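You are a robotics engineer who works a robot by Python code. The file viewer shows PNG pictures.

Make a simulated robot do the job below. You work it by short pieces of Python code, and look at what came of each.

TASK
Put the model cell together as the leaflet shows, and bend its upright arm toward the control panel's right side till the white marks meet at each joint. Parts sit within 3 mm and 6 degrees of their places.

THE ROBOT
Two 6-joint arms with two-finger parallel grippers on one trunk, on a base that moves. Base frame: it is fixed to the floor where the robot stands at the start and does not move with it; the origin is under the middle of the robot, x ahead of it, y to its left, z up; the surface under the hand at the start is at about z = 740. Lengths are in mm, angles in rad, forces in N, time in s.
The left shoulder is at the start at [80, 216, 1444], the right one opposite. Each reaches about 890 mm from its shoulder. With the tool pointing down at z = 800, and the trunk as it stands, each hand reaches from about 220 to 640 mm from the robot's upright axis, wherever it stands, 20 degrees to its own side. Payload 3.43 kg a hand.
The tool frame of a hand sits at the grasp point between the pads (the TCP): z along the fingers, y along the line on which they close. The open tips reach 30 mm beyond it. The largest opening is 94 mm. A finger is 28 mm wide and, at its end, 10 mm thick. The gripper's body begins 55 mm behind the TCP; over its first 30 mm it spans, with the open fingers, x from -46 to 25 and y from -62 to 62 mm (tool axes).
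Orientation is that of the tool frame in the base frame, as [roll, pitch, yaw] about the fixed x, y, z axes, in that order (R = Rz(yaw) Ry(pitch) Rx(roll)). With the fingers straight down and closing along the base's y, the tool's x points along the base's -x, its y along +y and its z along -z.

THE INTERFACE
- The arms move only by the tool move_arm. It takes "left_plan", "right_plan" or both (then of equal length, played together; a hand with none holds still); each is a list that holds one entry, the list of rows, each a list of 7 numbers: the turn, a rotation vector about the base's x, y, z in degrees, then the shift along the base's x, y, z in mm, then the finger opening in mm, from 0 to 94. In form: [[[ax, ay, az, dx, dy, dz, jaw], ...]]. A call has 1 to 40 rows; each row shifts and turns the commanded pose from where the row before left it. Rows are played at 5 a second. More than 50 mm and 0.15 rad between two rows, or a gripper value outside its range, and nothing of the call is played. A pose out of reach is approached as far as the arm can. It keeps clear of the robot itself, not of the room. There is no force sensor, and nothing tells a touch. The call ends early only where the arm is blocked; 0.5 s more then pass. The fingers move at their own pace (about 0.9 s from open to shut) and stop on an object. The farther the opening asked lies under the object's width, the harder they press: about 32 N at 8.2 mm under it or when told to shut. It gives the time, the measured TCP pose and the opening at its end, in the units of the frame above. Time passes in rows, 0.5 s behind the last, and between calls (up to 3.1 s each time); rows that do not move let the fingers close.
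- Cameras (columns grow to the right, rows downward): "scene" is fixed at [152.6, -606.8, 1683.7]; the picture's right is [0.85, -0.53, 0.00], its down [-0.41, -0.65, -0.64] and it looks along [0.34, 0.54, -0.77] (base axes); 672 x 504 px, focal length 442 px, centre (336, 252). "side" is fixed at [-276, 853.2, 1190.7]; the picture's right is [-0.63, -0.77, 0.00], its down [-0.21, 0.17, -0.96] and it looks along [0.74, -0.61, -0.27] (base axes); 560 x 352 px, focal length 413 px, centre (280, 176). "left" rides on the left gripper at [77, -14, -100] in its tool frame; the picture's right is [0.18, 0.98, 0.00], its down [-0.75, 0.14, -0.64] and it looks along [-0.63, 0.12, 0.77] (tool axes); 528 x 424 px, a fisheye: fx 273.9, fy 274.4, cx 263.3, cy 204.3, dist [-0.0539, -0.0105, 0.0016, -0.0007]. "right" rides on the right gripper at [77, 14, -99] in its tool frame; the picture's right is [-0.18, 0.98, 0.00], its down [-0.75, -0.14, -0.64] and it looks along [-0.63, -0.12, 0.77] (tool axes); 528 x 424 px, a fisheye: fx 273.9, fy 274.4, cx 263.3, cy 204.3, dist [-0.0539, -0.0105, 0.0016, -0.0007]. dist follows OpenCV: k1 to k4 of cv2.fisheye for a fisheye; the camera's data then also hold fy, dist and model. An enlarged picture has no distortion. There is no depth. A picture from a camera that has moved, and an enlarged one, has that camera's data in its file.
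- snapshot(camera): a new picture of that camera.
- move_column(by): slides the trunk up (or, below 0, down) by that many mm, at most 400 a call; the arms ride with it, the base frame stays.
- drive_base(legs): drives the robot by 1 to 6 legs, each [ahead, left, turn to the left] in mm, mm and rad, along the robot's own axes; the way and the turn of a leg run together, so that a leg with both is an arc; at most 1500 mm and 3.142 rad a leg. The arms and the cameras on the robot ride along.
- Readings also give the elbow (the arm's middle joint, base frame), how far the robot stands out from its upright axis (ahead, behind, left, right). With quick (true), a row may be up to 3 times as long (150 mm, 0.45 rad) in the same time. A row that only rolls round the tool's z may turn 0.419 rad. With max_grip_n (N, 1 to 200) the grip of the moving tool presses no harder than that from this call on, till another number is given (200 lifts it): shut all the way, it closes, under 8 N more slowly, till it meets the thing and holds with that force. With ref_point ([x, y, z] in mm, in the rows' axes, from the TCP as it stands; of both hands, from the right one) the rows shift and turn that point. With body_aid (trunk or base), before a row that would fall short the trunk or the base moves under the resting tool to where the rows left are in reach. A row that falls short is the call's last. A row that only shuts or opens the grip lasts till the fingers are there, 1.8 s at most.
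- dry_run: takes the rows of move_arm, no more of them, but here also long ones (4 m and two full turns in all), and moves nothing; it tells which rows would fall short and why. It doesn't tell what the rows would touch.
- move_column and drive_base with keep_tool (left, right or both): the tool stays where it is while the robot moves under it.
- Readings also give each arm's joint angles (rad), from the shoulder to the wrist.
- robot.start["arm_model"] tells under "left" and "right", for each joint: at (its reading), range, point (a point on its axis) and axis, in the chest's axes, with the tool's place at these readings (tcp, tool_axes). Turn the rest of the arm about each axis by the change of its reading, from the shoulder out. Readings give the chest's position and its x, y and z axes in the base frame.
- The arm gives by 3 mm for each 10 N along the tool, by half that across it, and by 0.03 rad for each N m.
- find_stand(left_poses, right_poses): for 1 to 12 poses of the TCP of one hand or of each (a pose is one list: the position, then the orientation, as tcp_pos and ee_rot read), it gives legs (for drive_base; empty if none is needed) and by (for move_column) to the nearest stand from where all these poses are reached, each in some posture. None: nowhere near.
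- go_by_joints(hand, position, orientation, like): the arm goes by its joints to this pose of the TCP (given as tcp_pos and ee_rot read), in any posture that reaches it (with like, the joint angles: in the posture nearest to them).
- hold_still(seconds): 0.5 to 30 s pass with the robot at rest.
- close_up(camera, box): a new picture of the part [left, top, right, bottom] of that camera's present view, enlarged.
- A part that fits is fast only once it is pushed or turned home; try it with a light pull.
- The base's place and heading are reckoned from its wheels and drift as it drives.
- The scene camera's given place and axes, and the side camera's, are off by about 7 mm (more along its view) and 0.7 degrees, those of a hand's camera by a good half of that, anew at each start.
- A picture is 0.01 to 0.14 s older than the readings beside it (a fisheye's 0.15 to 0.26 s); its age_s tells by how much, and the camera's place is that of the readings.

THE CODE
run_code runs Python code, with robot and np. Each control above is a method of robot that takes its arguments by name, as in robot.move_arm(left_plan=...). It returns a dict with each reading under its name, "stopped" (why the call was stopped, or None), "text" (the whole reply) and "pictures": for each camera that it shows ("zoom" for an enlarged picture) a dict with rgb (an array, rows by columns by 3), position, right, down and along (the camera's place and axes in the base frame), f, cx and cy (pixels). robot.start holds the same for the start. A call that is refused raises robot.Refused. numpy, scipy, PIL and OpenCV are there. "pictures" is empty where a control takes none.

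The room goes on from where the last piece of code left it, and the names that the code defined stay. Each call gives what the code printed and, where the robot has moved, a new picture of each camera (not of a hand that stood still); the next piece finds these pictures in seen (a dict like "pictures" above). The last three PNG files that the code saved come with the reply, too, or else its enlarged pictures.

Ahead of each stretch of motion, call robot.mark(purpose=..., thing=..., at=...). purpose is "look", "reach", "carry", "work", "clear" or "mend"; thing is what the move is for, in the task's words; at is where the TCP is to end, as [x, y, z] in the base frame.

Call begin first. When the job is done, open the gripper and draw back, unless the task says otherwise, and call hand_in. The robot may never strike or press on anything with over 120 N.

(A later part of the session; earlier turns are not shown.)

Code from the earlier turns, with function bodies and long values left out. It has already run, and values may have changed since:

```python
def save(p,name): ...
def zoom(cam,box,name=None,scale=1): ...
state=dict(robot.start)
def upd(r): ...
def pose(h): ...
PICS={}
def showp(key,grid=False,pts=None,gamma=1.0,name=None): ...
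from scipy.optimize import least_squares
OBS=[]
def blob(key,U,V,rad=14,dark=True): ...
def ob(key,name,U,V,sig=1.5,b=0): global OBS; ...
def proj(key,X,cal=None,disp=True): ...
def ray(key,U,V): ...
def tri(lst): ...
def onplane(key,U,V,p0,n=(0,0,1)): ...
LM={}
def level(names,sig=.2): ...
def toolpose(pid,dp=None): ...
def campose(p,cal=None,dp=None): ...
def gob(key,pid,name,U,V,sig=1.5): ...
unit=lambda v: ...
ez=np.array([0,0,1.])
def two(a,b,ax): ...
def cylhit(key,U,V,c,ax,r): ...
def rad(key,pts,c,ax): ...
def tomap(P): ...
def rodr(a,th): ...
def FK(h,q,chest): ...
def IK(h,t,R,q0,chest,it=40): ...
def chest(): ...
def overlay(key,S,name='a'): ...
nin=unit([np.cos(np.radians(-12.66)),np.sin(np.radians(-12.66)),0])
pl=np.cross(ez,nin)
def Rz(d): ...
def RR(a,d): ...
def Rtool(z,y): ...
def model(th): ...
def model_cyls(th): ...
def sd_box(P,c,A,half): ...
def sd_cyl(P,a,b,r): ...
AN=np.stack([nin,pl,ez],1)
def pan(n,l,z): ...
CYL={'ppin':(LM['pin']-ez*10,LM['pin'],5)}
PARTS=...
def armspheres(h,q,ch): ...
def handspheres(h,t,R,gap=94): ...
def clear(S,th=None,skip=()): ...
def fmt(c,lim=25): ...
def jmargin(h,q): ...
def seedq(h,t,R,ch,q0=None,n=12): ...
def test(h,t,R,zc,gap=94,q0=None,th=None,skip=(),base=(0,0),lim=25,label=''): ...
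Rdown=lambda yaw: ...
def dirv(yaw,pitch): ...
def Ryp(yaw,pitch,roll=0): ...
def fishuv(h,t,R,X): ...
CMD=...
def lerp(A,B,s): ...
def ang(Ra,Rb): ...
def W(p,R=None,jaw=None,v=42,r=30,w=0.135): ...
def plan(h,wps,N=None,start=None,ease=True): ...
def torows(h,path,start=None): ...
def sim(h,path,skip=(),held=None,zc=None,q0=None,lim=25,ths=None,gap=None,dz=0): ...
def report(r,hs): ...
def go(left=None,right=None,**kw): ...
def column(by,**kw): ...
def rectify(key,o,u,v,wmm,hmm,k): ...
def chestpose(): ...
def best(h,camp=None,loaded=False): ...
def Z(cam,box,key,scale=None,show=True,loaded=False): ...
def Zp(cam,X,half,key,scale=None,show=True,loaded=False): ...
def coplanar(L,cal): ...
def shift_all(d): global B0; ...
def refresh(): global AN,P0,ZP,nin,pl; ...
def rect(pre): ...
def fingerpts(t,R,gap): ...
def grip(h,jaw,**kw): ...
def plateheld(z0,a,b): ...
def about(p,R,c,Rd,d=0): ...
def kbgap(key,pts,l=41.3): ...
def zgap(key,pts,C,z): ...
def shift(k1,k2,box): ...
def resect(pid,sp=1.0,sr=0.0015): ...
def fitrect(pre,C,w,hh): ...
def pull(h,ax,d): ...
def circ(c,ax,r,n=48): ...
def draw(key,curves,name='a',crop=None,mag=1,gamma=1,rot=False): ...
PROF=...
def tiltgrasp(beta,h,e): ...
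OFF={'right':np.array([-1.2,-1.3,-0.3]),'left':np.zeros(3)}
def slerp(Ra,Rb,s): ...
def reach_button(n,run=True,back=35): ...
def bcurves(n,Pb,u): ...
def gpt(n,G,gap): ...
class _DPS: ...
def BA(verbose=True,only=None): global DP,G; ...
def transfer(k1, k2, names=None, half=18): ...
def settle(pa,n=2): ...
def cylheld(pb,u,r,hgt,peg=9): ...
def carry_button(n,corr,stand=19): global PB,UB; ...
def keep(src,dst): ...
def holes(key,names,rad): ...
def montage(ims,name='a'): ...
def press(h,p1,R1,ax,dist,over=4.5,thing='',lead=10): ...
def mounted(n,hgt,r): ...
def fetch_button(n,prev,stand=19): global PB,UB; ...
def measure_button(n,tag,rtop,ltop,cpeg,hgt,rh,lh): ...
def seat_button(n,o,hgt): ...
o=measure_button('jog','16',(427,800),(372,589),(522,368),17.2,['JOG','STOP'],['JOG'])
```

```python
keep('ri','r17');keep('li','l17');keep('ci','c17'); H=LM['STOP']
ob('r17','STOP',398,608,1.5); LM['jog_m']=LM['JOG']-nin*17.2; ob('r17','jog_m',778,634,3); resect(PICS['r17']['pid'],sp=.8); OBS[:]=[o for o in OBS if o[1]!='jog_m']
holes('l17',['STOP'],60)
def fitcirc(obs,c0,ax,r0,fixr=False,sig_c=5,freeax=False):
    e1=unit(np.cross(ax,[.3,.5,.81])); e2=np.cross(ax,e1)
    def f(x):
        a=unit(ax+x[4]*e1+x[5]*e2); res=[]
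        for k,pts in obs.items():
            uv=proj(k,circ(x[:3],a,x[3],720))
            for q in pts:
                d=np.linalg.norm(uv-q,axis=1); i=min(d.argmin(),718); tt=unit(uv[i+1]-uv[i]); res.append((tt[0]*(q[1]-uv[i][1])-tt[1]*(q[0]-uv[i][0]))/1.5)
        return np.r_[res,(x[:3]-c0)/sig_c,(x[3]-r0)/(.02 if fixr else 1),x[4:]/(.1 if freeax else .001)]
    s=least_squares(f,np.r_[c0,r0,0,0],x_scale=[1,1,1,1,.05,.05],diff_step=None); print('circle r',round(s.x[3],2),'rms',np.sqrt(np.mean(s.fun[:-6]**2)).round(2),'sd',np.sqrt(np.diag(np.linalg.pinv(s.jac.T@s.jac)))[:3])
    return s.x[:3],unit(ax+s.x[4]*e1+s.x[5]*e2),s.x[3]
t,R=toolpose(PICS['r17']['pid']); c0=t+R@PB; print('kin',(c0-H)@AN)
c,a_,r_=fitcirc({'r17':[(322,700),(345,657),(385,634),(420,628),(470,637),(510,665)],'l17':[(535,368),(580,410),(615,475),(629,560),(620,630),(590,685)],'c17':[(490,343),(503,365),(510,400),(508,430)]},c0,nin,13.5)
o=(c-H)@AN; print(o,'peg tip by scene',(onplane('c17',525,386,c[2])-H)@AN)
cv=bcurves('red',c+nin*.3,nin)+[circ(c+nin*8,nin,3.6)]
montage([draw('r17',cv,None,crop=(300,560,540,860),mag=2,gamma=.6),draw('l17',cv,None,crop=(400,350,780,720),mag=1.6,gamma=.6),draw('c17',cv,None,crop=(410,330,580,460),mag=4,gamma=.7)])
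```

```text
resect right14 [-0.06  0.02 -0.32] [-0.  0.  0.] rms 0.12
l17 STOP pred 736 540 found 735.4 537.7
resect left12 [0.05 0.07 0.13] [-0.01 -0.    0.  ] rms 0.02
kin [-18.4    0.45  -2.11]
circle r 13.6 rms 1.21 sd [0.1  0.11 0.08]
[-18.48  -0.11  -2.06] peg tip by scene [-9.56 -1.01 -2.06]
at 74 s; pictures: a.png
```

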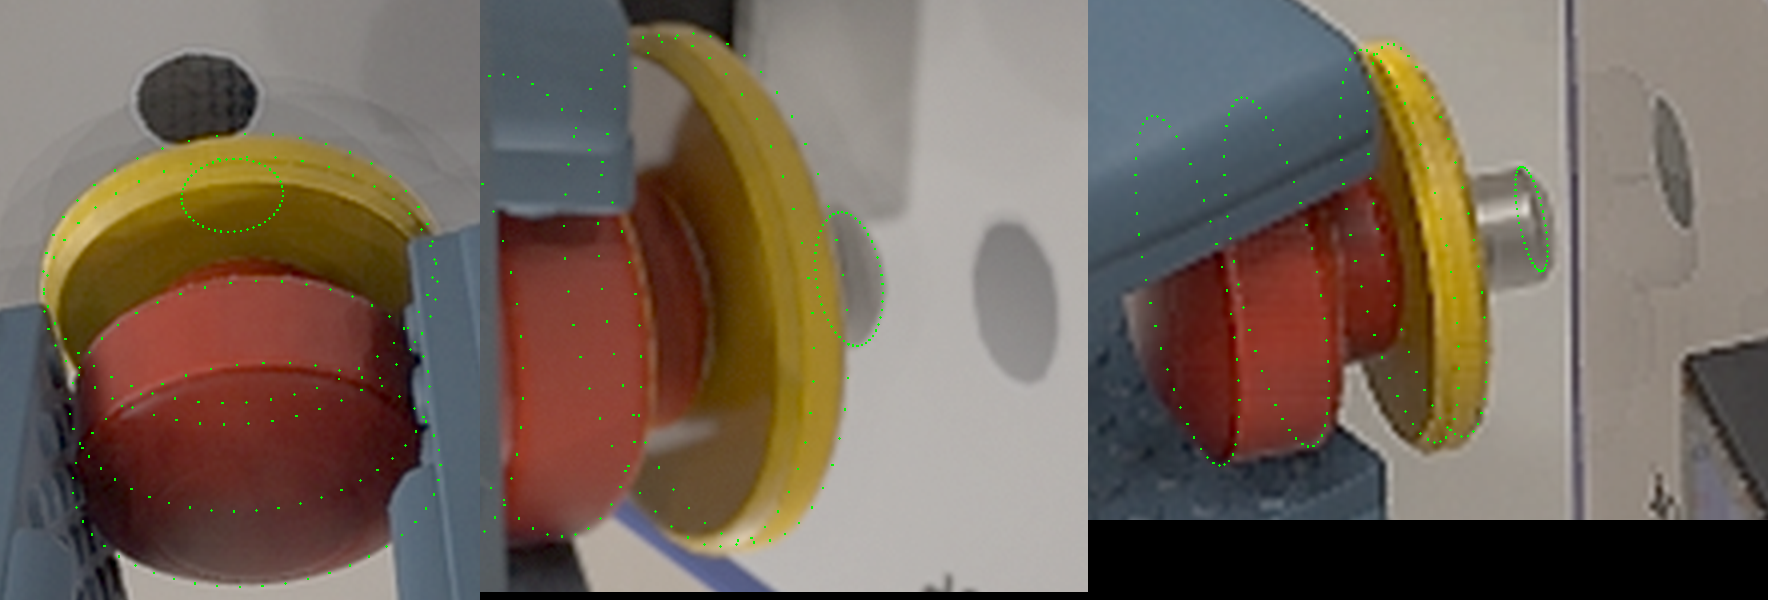

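```python
seat_button('red',[-18.2,-0.2,-2.05],20.5)
mounted('red',21,13.5)
PARTS['lamp']=LM['lamp_t']*[1,1,0]; ZT=741.8
print('pin',LM['pin'],'lamp',LM['lamp_t'])
for beta,yaw in[(45,35),(55,35),(60,35),(55,20),(55,50),(65,35)]:
    Rl_=Ryp(yaw,90-beta); print(beta,yaw)
    q=test('right',LM['pin']+ez*5-Rl_[:,2]*22,Rl_,1320,gap=22,label='put',lim=40,skip=('ppin',))
    test('right',LM['pin']+ez*35-Rl_[:,2]*22,Rl_,1320,gap=22,label='pre',q0=q)
    for yw in(-20,0,20):
        Rq=Ryp(yw,90-beta); test('right',PARTS['lamp']+ez*760-Rq[:,2]*22,Rq,1320,gap=35,label=f'  pick {yw}',skip=('lamp',))
```

```text
right t= 75.4 tcp [ 597.9  200.6 1017.8] err [-4.91  0.53 -0.92] tool-frame [-1.25  0.92 -4.78] rot err [-0.31  0.14 -0.06] gap 22.5 fk err [-2.74 -0.91 -1.03] chest [-2.5, 0.8, 1321.0]
give along axis -4.9 travel 17.1 of 18.2
right t= 76.1 tcp [ 597.8  200.8 1017.5] err [ 1.14 -0.64 -1.22] tool-frame [0.8  1.22 1.03] rot err [-0.13  0.11 -0.11] gap 22.5 fk err [-0.14 -1.06 -0.73] chest [2.4, 0.5, 1320.0]
moved in pull -0.14
pin [ 653.7   193.74 1056.24] lamp [ 401.98 -356.87  770.12]
45 35
put e=0.0 jm=0.61 [-0.62  0.71  1.48 -0.01 -1.4   0.01] panel:-0(finger) mred:18(finger) scm:37(finger)
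pre e=0.0 jm=0.54 [-0.62  0.75  1.5  -0.01 -1.47  0.01] ppin:23(finger)
  pick -20 e=0.0 jm=0.61 [ 0.47 -0.45  1.95  0.12 -0.73 -0.18] table:4(finger)
  pick 0 e=0.0 jm=0.65 [ 0.72 -0.38  1.91  0.6  -0.98 -0.92] table:4(finger)
  pick 20 e=0.0 jm=0.70 [ 0.85 -0.26  1.82  0.75 -1.31 -1.31] table:4(finger)
55 35
put e=0.0 jm=0.80 [-0.62  0.6   1.57 -0.01 -1.21  0.01] panel:-1(finger) mred:18(finger) scm:37(finger)
pre e=0.0 jm=0.73 [-0.62  0.64  1.6  -0.01 -1.28  0.01] ppin:22(finger)
  pick -20 e=0.0 jm=0.66 [ 0.48 -0.49  1.88  0.26 -0.45 -0.31] table:4(finger)
  pick 0 e=0.0 jm=0.73 [ 0.8  -0.42  1.84  0.88 -0.87 -1.2 ] table:4(finger)
  pick 20 e=0.0 jm=0.72 [ 0.95 -0.27  1.73  0.96 -1.28 -1.5 ] table:4(finger)
60 35
put e=0.0 jm=0.90 [-0.62  0.56  1.59 -0.01 -1.1   0.01] panel:-1(finger) mred:18(finger) scm:36(finger)
pre e=0.0 jm=0.83 [-0.62  0.6   1.63 -0.01 -1.18  0.01] ppin:22(finger)
  pick -20 e=0.0 jm=0.65 [ 0.49 -0.51  1.84  0.42 -0.31 -0.47] table:4(finger)
  pick 0 e=0.0 jm=0.73 [ 0.84 -0.42  1.79  1.05 -0.84 -1.37] table:4(finger)
  pick 20 e=0.0 jm=0.72 [ 0.99 -0.26  1.67  1.07 -1.29 -1.6 ] table:4(finger)
55 20
put e=0.0 jm=0.77 [-0.71  0.63  1.52 -0.31 -1.24  0.32] panel:-1(finger) mred:20(finger) scm:34(finger)
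pre e=0.0 jm=0.70 [-0.71  0.67  1.55 -0.31 -1.31  0.3 ] ppin:22(finger)
  pick -20 e=0.0 jm=0.66 [ 0.48 -0.49  1.88  0.26 -0.45 -0.31] table:4(finger)
  pick 0 e=0.0 jm=0.73 [ 0.8  -0.42  1.84  0.88 -0.87 -1.2 ] table:4(finger)
  pick 20 e=0.0 jm=0.72 [ 0.95 -0.27  1.73  0.96 -1.28 -1.5 ] table:4(finger)
55 50
put e=0.0 jm=0.77 [-0.53  0.62  1.53  0.29 -1.24 -0.3 ] panel:-1(finger) mred:17(finger) scm:39(finger)
pre e=0.0 jm=0.70 [-0.53  0.66  1.56  0.29 -1.3  -0.28] ppin:22(finger)
  pick -20 e=0.0 jm=0.66 [ 0.48 -0.49  1.88  0.26 -0.45 -0.31] table:4(finger)
  pick 0 e=0.0 jm=0.73 [ 0.8  -0.42  1.84  0.88 -0.87 -1.2 ] table:4(finger)
  pick 20 e=0.0 jm=0.72 [ 0.95 -0.27  1.73  0.96 -1.28 -1.5 ] table:4(finger)
65 35
put e=0.0 jm=0.95 [-0.62  0.51  1.61 -0.01 -0.99  0.01] panel:-1(finger) mred:18(finger) scm:35(finger)
pre e=0.0 jm=0.92 [-0.62  0.55  1.65 -0.01 -1.06  0.01] ppin:22(finger)
  pick -20 e=0.0 jm=0.64 [ 0.5  -0.51  1.78  0.79 -0.2  -0.85] table:3(finger)
  pick 0 e=0.0 jm=0.73 [ 0.88 -0.42  1.73  1.22 -0.84 -1.54] table:3(finger)
  pick 20 e=0.0 jm=0.70 [ 1.02 -0.25  1.61  1.17 -1.3  -1.69] table:3(finger)
at 76 s; pictures: scene, right, side, a.png
```

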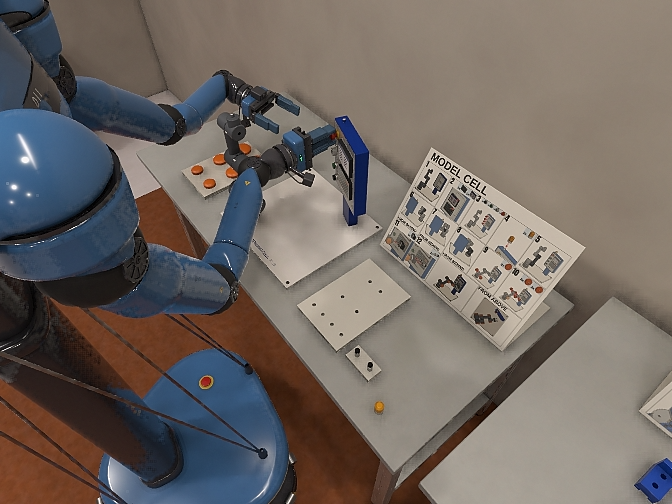

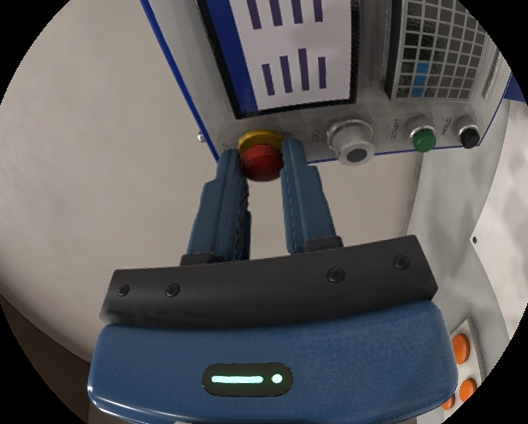

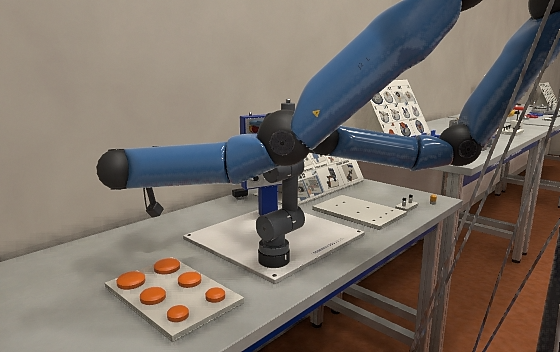

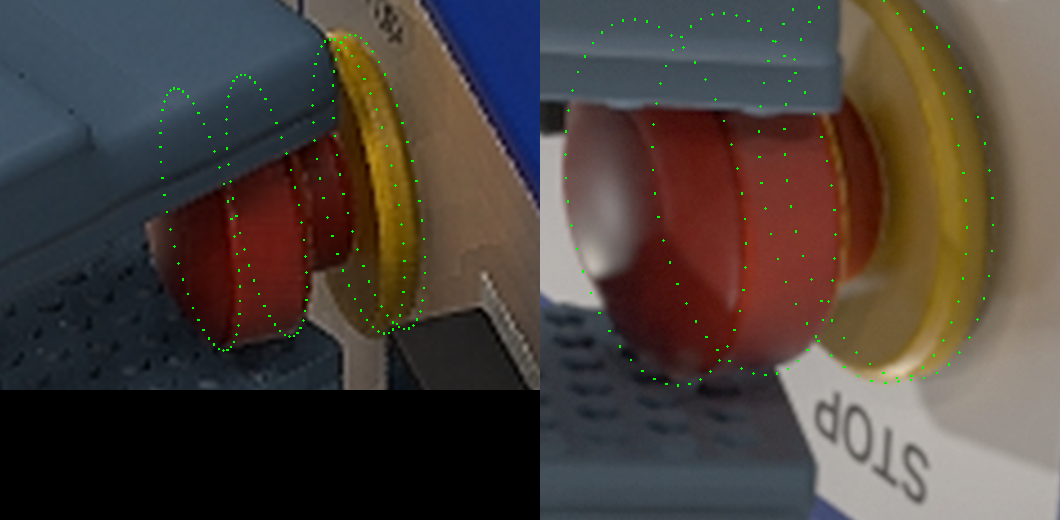

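```python
print(tri([('c_parts',408,741),('s10',724,524)]),tri([('c_parts',123,413),('s10',402,701)]),tri([('r10',748,182),('s10',724,524)]))
PROF['lamp']=[(9.4,0),(9.4,8.5),(9.7,9),(9.7,24.5),(5.6,28.3)]
ZT=741.8
draw('s10',bcurves('lamp',PARTS['lamp']+ez*ZT,-ez),'a',crop=(960,260,1120,420),mag=4)
PB,UB=tiltgrasp(40,3,6); RPl=Ryp(-15,50); print(RPl@UB)
pg=PARTS['lamp']+ez*ZT-RPl@PB-OFF['right']; p,R,_=CMD['right']
a=p-nin*42-pl*6; b=pg+ez*45-dirv(-15,0)*10; mid=(a+b)/2+[0,0,20]
pa=plan('right',[W(a,v=25,r=18,jaw=34),W(mid,slerp(R,RPl,.55),jaw=38,r=90),W(b,RPl,r=25),W(pg,v=16)])
sim('right',pa[1:],lim=30); print(robot.dry_run(right_plan=[torows('right',pa)])['text'])
```

```text
(array([ 393.5 , -196.28,  741.82]), array([0.54, 0.54])) (array([372.91, -37.76, 742.05]), array([0.56, 0.56])) (array([ 393.58, -197.01,  741.38]), array([0.17, 0.17]))
[ 0. -0. -1.]
right: rows 21 ikerr 0.1 jmargin 0.35 maxdq 0.22 qend [ 0.51 -0.41  1.97  0.21 -0.89 -0.32] | table:4(finger) lamp:6(finger) mred:23(finger) el:28(body) mjog:30(finger)
right hand would fall short: row 18, 19, 20 (row 18: the arm would meet the robot's body; short by 21.0 mm and 0.052 rad; the last pose is in reach with the trunk moved by 150.0 mm; with body_aid the robot looks for a place from which the rows are in reach)
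at 76 s; pictures: scene, side, a.png
```

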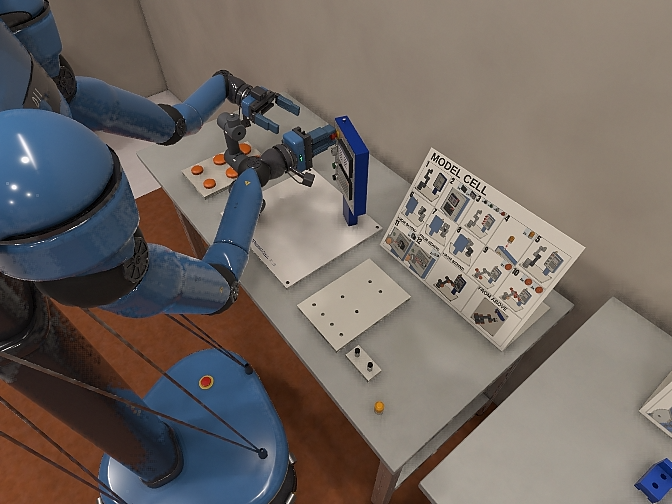

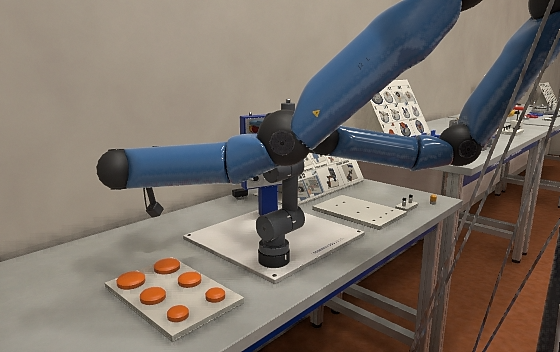

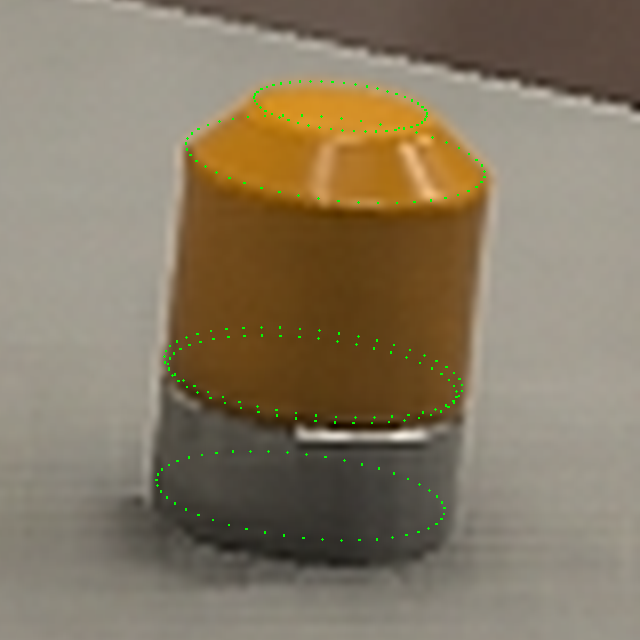

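```python
ZT=740.8; PROF['lamp']=[(9.9,0),(9.9,9),(9.8,25.3),(5.6,29.3)]
BL=33; PB,UB=tiltgrasp(BL,3,6); RIl=Ryp(28,90-BL); PT=LM['pin']-ez*8.6
q=test('right',PT+ez*30-RIl@PB,RIl,1320,gap=20,label='pre')
for yw in(10,25):
    RPl=Ryp(yw,90-BL); pg=PARTS['lamp']+ez*ZT-RPl@PB-OFF['right']
    a=p-nin*42-pl*6; b=pg+ez*45-dirv(yw,0)*10; mid=(a+b)/2+[0,0,20]
    pa=plan('right',[W(a,v=25,r=18,jaw=34),W(mid,slerp(R,RPl,.55),jaw=38,r=90),W(b,RPl,r=25),W(pg,v=16)])
    sim('right',pa[1:],lim=30); print(robot.dry_run(right_plan=[torows('right',pa)])['text'])
```

```text
pre e=0.0 jm=0.37 [-0.65  0.9   1.31 -0.09 -1.64  0.13] 
right: rows 20 ikerr 0.1 jmargin 0.29 maxdq 0.21 qend [ 0.67 -0.27  1.92  0.44 -1.27 -0.9 ] | table:3(finger) lamp:7(finger) mred:24(finger) el:28(body) ftray:29(finger)
right hand would fall short: row 16, 17, 18, 19 (row 16: the arm would meet the robot's body; short by 14.0 mm and 0.035 rad; the last pose is in reach with the trunk moved by -50.0 mm; with body_aid the robot looks for a place from which the rows are in reach)
right: rows 20 ikerr 0.1 jmargin 0.28 maxdq 0.20 qend [ 0.73 -0.19  1.85  0.53 -1.43 -1.19] | table:3(finger) lamp:8(finger) mred:24(finger) el:28(body)
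right hand would fall short: row 16, 17, 18 (row 16: the arm would meet the robot's body; short by 11.0 mm and 0.035 rad; another posture of the arm reaches the last pose; with body_aid the robot looks for a place from which the rows are in reach)
at 76 s; pictures: scene, side
```

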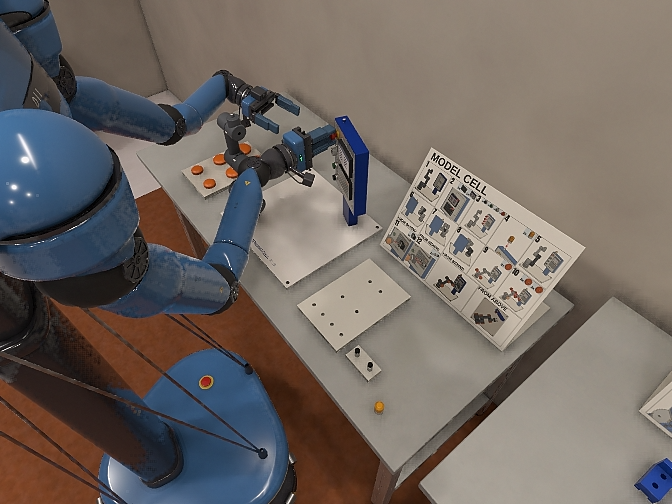

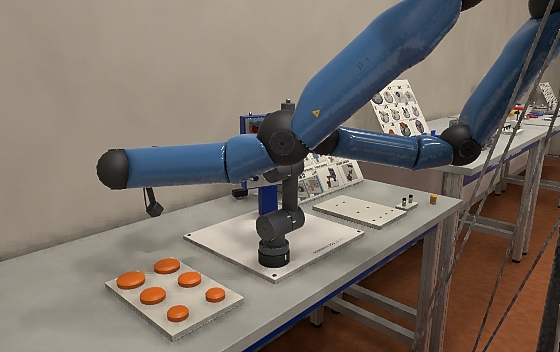

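```python
BL=30; PB,UB=tiltgrasp(BL,3,6); RIl=Ryp(36,90-BL)
q=test('right',PT+ez*30-RIl@PB,RIl,1320,gap=20,label='pre')
for yw in(40,55):
    RPl=Ryp(yw,90-BL); pg=PARTS['lamp']+ez*ZT-RPl@PB-OFF['right']
    a=p-nin*42-pl*6; b=pg+ez*42; mid=(a+b)/2+[15,0,10]
    pa=plan('right',[W(a,v=25,r=18,jaw=34),W(mid,slerp(R,RPl,.55),jaw=38,r=90),W(b,RPl,r=25),W(pg,v=16)])
    sim('right',pa[1:],lim=30); print(robot.dry_run(right_plan=[torows('right',pa)])['text'])
```

```text
pre e=0.0 jm=0.34 [-0.62  0.94  1.26  0.01 -1.67 -0.01] 
right: rows 20 ikerr 0.1 jmargin 0.33 maxdq 0.17 qend [ 0.73 -0.11  1.79  0.52 -1.59 -1.39] | table:3(finger) lamp:8(finger) mred:24(finger) el:28(body)
every row is in reach
right: rows 20 ikerr 0.1 jmargin 0.20 maxdq 0.18 qend [ 0.73 -0.03  1.7   0.53 -1.72 -1.62] | table:3(finger) lamp:9(finger) mred:24(finger) el:28(body)
every row is in reach
at 76 s; pictures: scene, side
```

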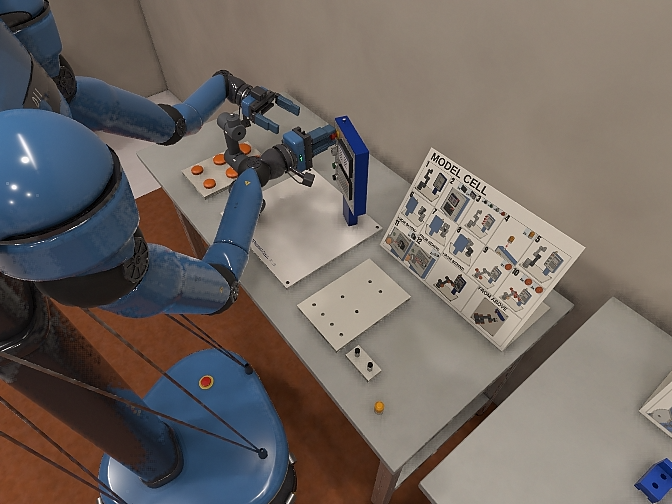

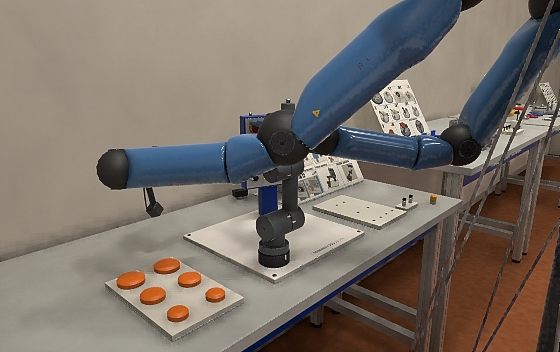

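```python
yw=45; RPl=Ryp(yw,90-BL); pg=PARTS['lamp']+ez*ZT-RPl@PB-OFF['right']
robot.mark(purpose='clear',thing='red button',at=(p-nin*40).tolist())
grip('right',34)
a=p-nin*42-pl*6; b=pg+ez*42; mid=(a+b)/2+[15,0,10]
pa=plan('right',[W(a,v=25,r=18),W(mid,slerp(R,RPl,.55),jaw=38,r=90),W(b,RPl,r=25),W(pg,v=16)])
robot.mark(purpose='reach',thing='lamp',at=pg.tolist())
go(right=settle(pa))
Z('right',[180,60,350,230],'r18',show=False); Zp('side',PARTS['lamp']+ez*770,47,'s18',show=False); Zp('scene',LM['JOG'],56,'c18')
cv=bcurves('lamp',PARTS['lamp']+ez*ZT,-ez)
montage([draw('r18',cv,None),draw('s18',cv,None,crop=(400,200,720,500),mag=2)])
t,R=toolpose(PICS['r18']['pid']); print(R.T@(PARTS['lamp']+ez*ZT-t),PB)
```

```text
right t= 76.9 tcp [ 595.6  199.7 1018. ] err [-1.06 -1.74 -0.72] tool-frame [ 1.57  0.72 -1.31] rot err [-0.17 -0.01 -0.06] gap 34.6 fk err [-0.59 -1.46 -0.92] chest [0.1, -0.4, 1319.3]
right t= 81.6 tcp [ 397.5 -362.7  775.1] err [ 1.09 -0.76 -1.38] tool-frame [ 0.49 -1.31  1.31] rot err [-0.29  0.4   0.34] gap 37.8 fk err [ 0.05 -1.85 -1.14] chest [0.0, -0.6, 1319.3]
[10.45  0.18 34.47] [10.3  0.  35.6]
at 82 s; pictures: scene, right, side, c18.png, a.png
```

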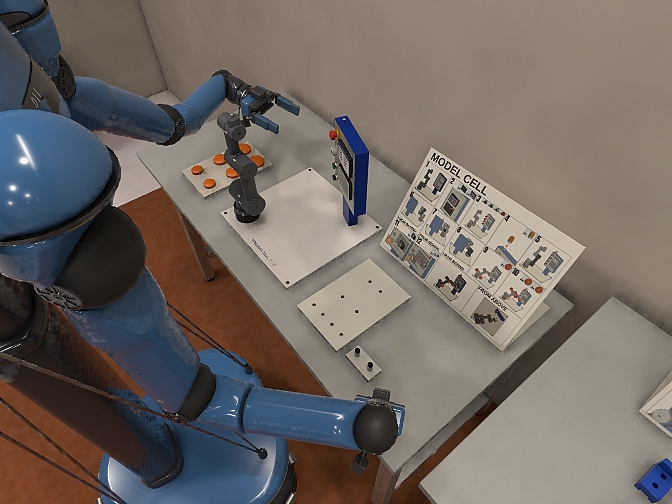

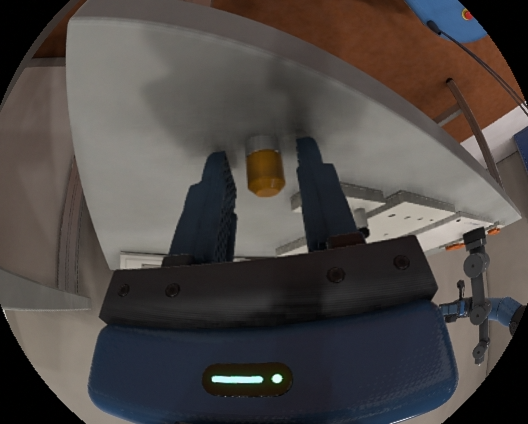

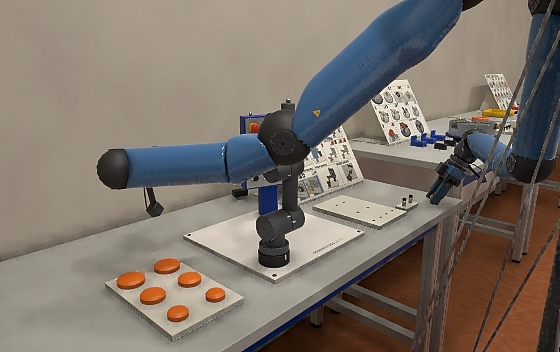

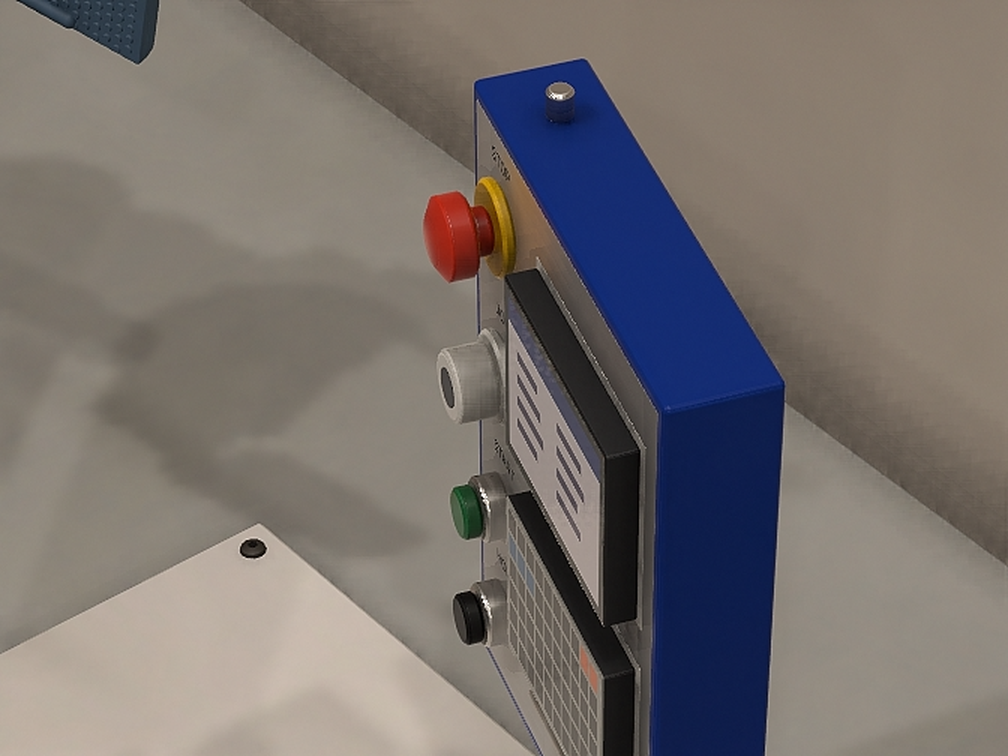

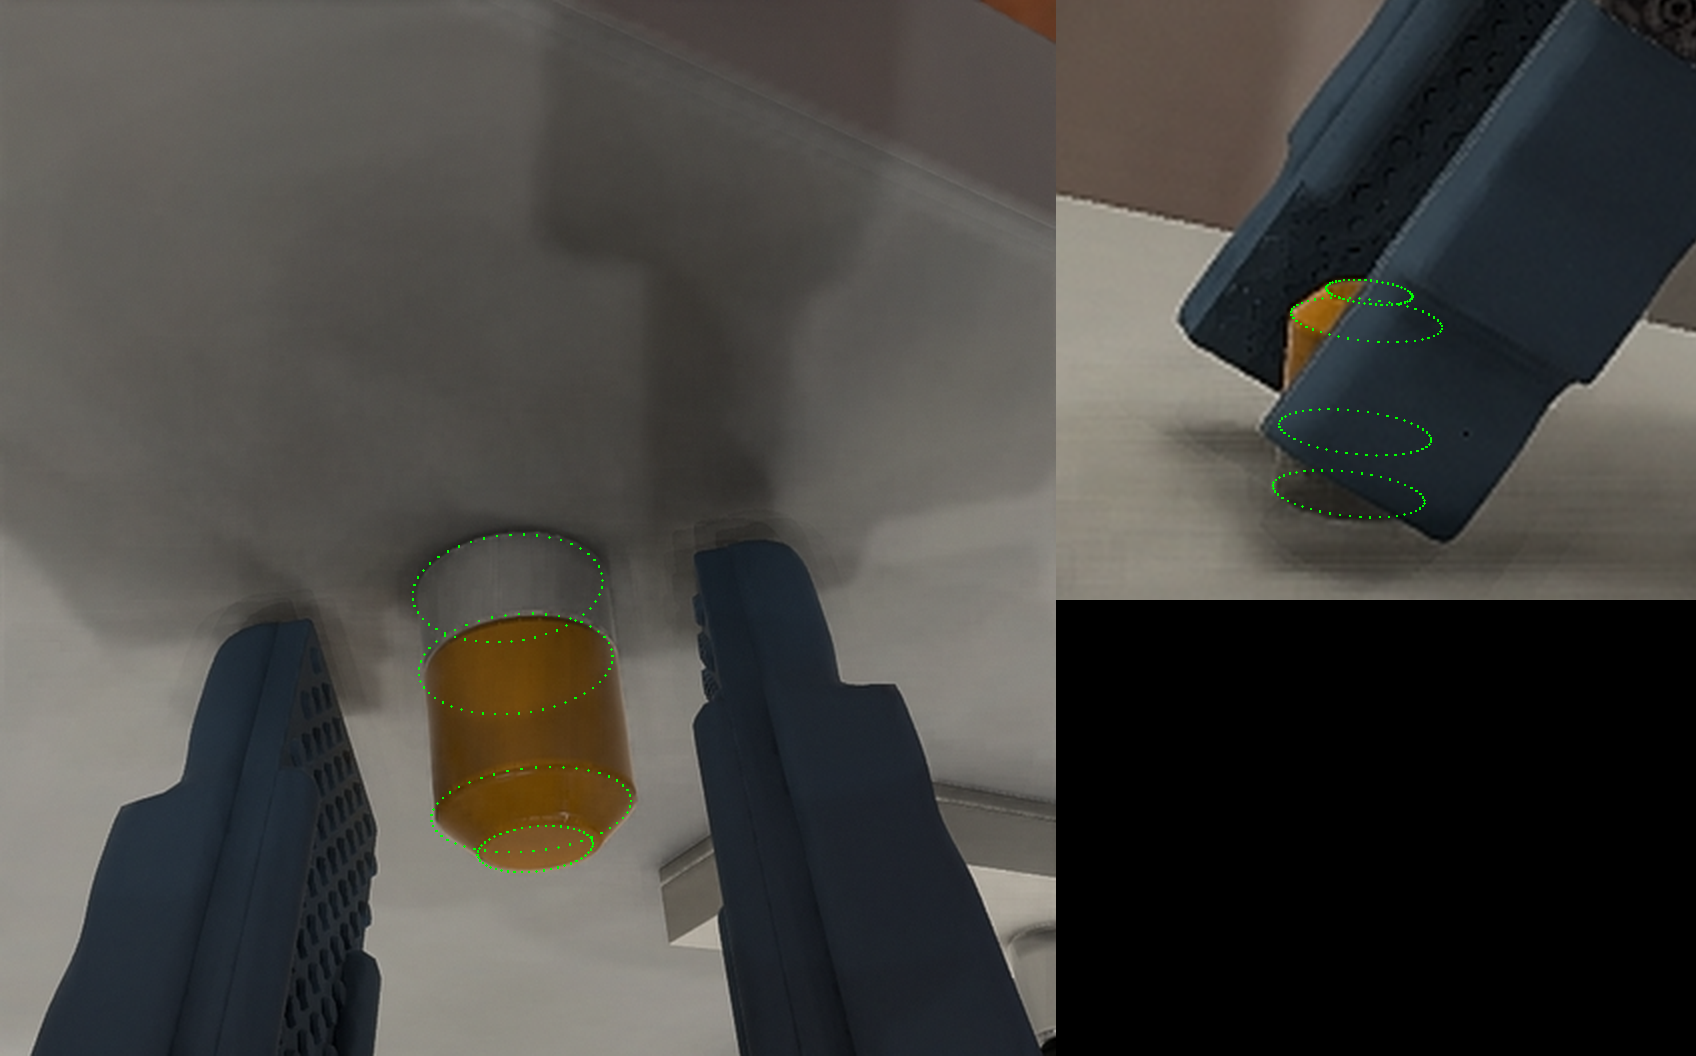

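```python
PB=np.array([10.45,0,34.47]); p0=CMD['right'][0]; CYL.pop('lamp',None)
pi=PT+ez*20-RIl@PB-np.array([-0.3,-1.2,-0.6])
pa=plan('right',[W(p0+ez*70+[5,0,0],jaw=0,v=30,r=40),W([520,-60,1030],r=120),W(pi+[-25,-25,18],RIl,r=25),W(pi,v=18)])
sim('right',pa[2:],held=cylheld(PB,UB,10,29,0),gap=20,lim=35); d=robot.dry_run(right_plan=[torows('right',pa)])['text']; print(d); assert 'every row' in d
grip('right',0); assert 16<state['right_finger_gap']<22
robot.mark(purpose='carry',thing='lamp',at=(pi-ez*20).tolist())
go(right=settle(pa))
Z('right',[180,60,350,230],'r19'); Zp('left',PT+ez*10,32,'l19'); Zp('scene',PT+ez*10,56,'c19');
```

```text
right: rows 20 ikerr 0.0 jmargin 0.04 maxdq 0.19 qend [-0.62  0.93  1.24  0.   -1.65 -0.01] | ppin:7(held) panel:12(finger) scm:27(held)
every row is in reach
right t= 82.4 tcp [ 397.6 -362.6  774.9] err [ 1.19 -0.66 -1.58] tool-frame [ 0.46 -1.31  1.56] rot err [-0.22  0.47  0.17] gap 18.6 fk err [-0.07 -1.29 -1.79] chest [0.1, -0.6, 1319.3]
right t= 87.3 tcp [ 646.1  188.6 1103.5] err [-1.28 -1.53  0.19] tool-frame [ 1.58 -0.49 -1.13] rot err [-0.1   0.18  0.32] gap 18.6 fk err [-1.54 -1.05 -0.03] chest [0.0, -0.5, 1319.3]
at 87 s; pictures: scene, right, side, r19.png, l19.png, c19.png
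```

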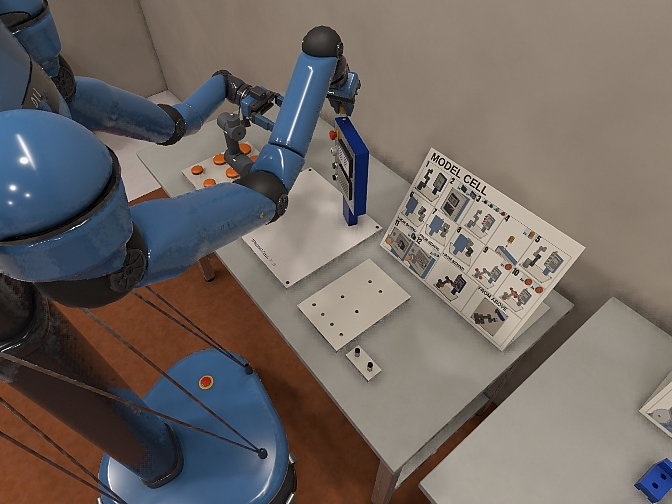

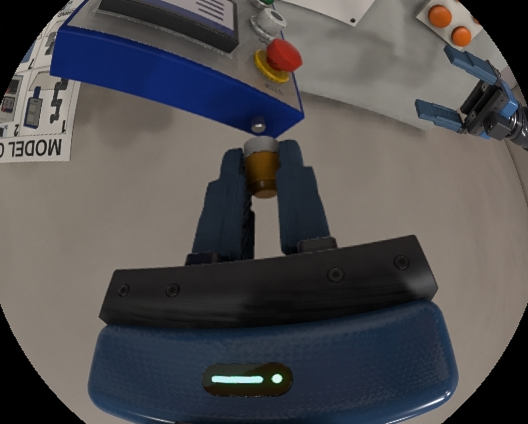

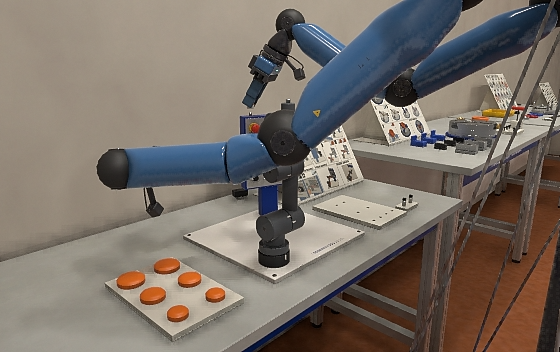

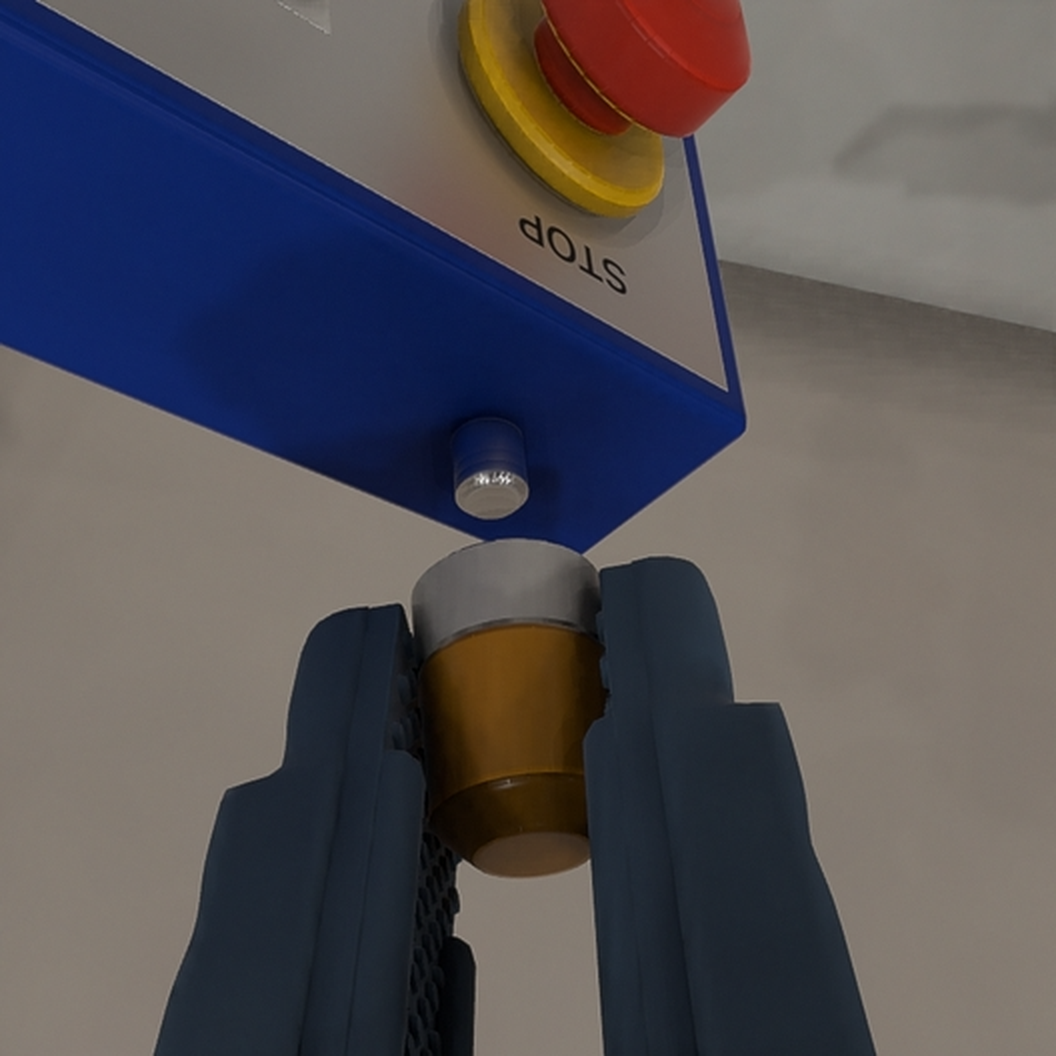

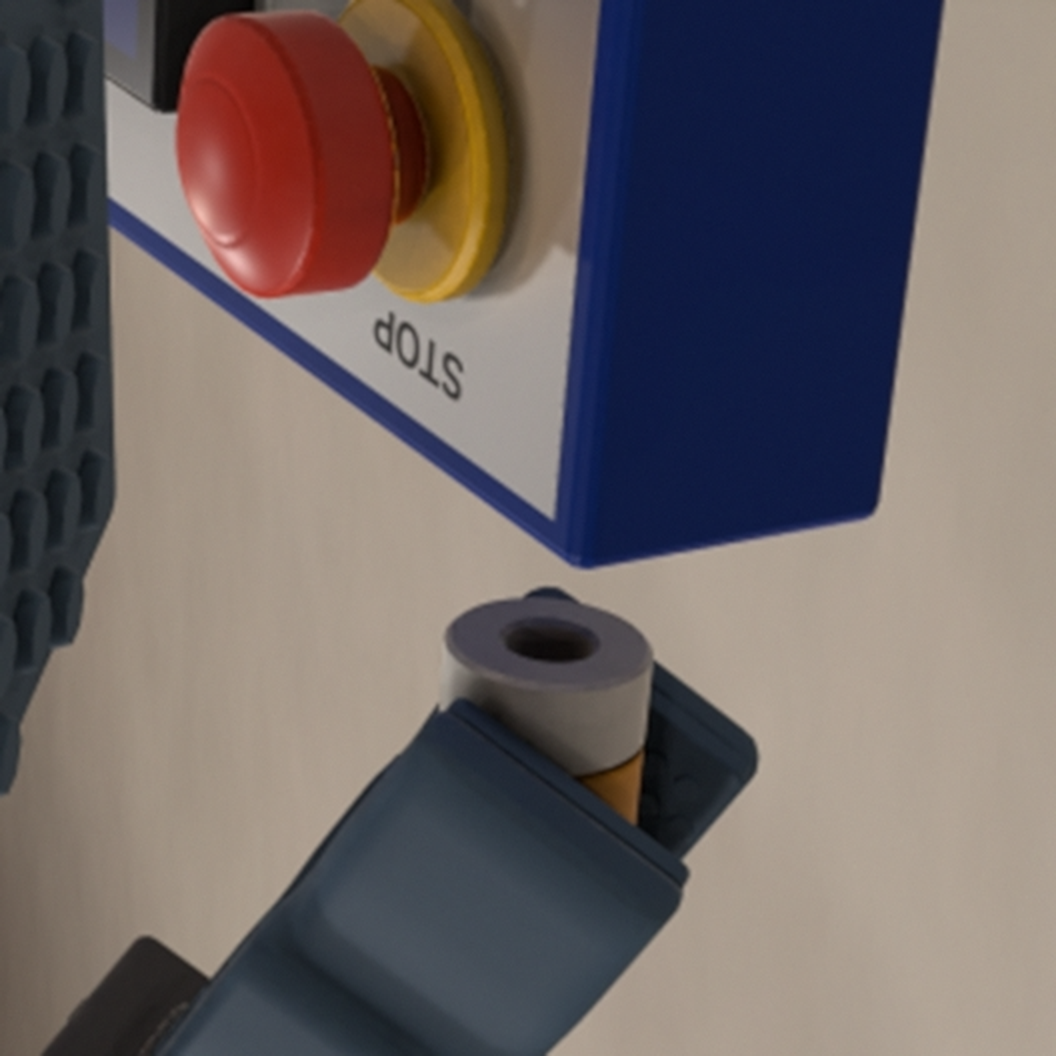

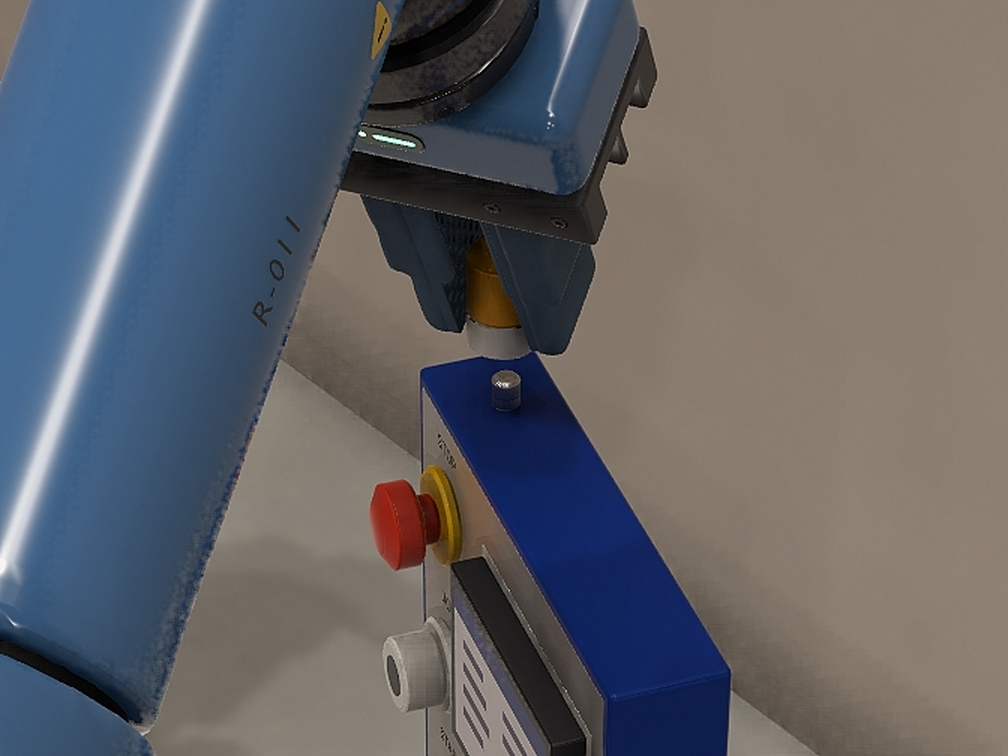

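```python
for k,q in dict(r19=(727,390),l19=(553,519),s_panel=(249,106),l0_b=(407,447),l17=(854,913)).items(): ob(k,'FP_TL',*q,sig=2)
ob('r19','pin',492,502,2); ob('c19','pin',506,378,1.5)
BA(verbose=False,only=['pin','FP_TL','STOP']); refresh()
t,R=toolpose(PICS['r19']['pid']); c0=t+R@PB
c,a_,r_=fitcirc({'r19':[(413,600),(430,568),(470,545),(515,538),(560,545),(595,565)],'l19':[(446,637),(480,608),(545,598),(615,615),(653,655),(620,683),(555,690),(480,673)]},c0,ez,9.9)
PT=LM['pin']-ez*8.6; print('kin',c0-PT,'fit',c-PT)
cv=bcurves('lamp',c,-ez)+[circ(LM['pin']-ez*z,ez,r) for z,r in((0,3),(1,4),(8.6,4))]
montage([draw('r19',cv,None,crop=(380,400,640,900),mag=1.6,gamma=.6),draw('l19',cv,None,crop=(400,500,700,800),mag=2,gamma=.6),draw('c19',cv,None,crop=(440,250,570,430),mag=4,gamma=.7)])
```

```text
rms 0.3510531958823356 G [ 24.26  21.56  39.28 -64.11  13.55   0.56  29.7   25.63   6.43 -88.94]
scene [5.73 1.66 1.61] [ 0.06 -1.1  -0.23] sd [1.3  1.14 0.88] [0.06 0.07 0.04]
side [0.74 1.31 0.71] [0.36 0.08 0.02] sd [1.22 1.16 1.05] [0.06 0.06 0.05]
left [-2.32 -6.1   6.93] [ 0.03 -0.13  0.05] sd [0.16 0.31 0.34] [0.07 0.06 0.06]
right [-0.67 -0.97 -3.4 ] [-0.08  0.1   0.01] sd [0.16 0.32 0.34] [0.09 0.09 0.07]
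FP_TL [ 642.1   218.71 1043.88] [0.29 0.37 0.34]
STOP [ 636.77  196.76 1016.91] [0.24 0.25 0.28]
pin [ 653.93  193.88 1056.52] [0.39 0.35 0.38]
panel yaw -12.552123083896975 P0 [ 636.76  196.78 1016.91] ZP 752.6866774980508
circle r 9.87 rms 0.61 sd [0.08 0.1  0.07]
kin [-0.87  0.05 20.63] fit [-1.18  0.04 21.22]
at 87 s; pictures: a.png
```

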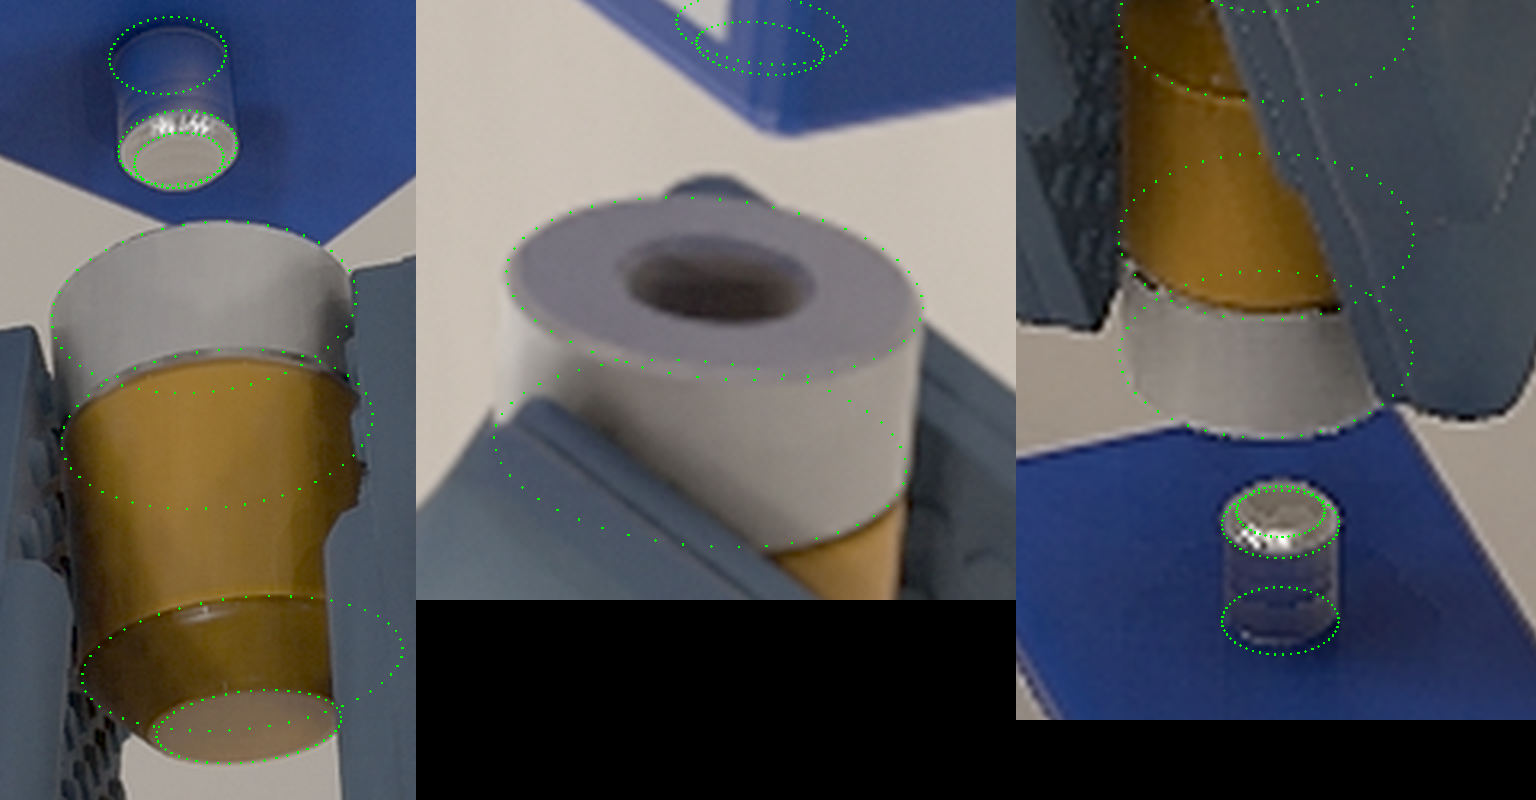

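```python
p,R,_=CMD['right']; p1=p+[1.15,0,0]
d=press('right',p1,R,-ez,20.5,over=4.5,thing='lamp',lead=11)
if d>-2.5: pull('right',-ez,6.3)
Zp('left',PT+ez*10,32,'l20',show=False); Zp('scene',PT+ez*10,56,'c20',show=False); Z('right',[180,60,350,230],'r20',show=False,loaded=True)
PT=LM['pin']-ez*8; cv=bcurves('lamp',PT,-ez)
montage([draw('r20',[],None,crop=(340,400,700,900),mag=1.4,gamma=.6),draw('c20',cv,None,crop=(420,290,590,470),mag=4,gamma=.7)])
```

```text
right t= 88.7 tcp [ 647.4  188.5 1082.5] err [-1.13 -1.63  4.19] tool-frame [-0.48 -0.65 -4.56] rot err [-0.1   0.18  0.32] gap 18.6 fk err [ 0.06 -0.8   7.1 ] chest [-0.7, 0.8, 1321.4]
give along axis -4.2 travel 21.0 of 20.5
right t= 89.3 tcp [ 647.6  188.5 1082.5] err [-0.93 -1.63 -2.11] tool-frame [ 2.53 -0.77  0.98] rot err [-0.12  0.38  0.38] gap 18.6 fk err [-1.28 -1.   -1.02] chest [0.6, 0.1, 1319.9]
moved in pull 0.0
at 89 s; pictures: scene, right, side, a.png
```

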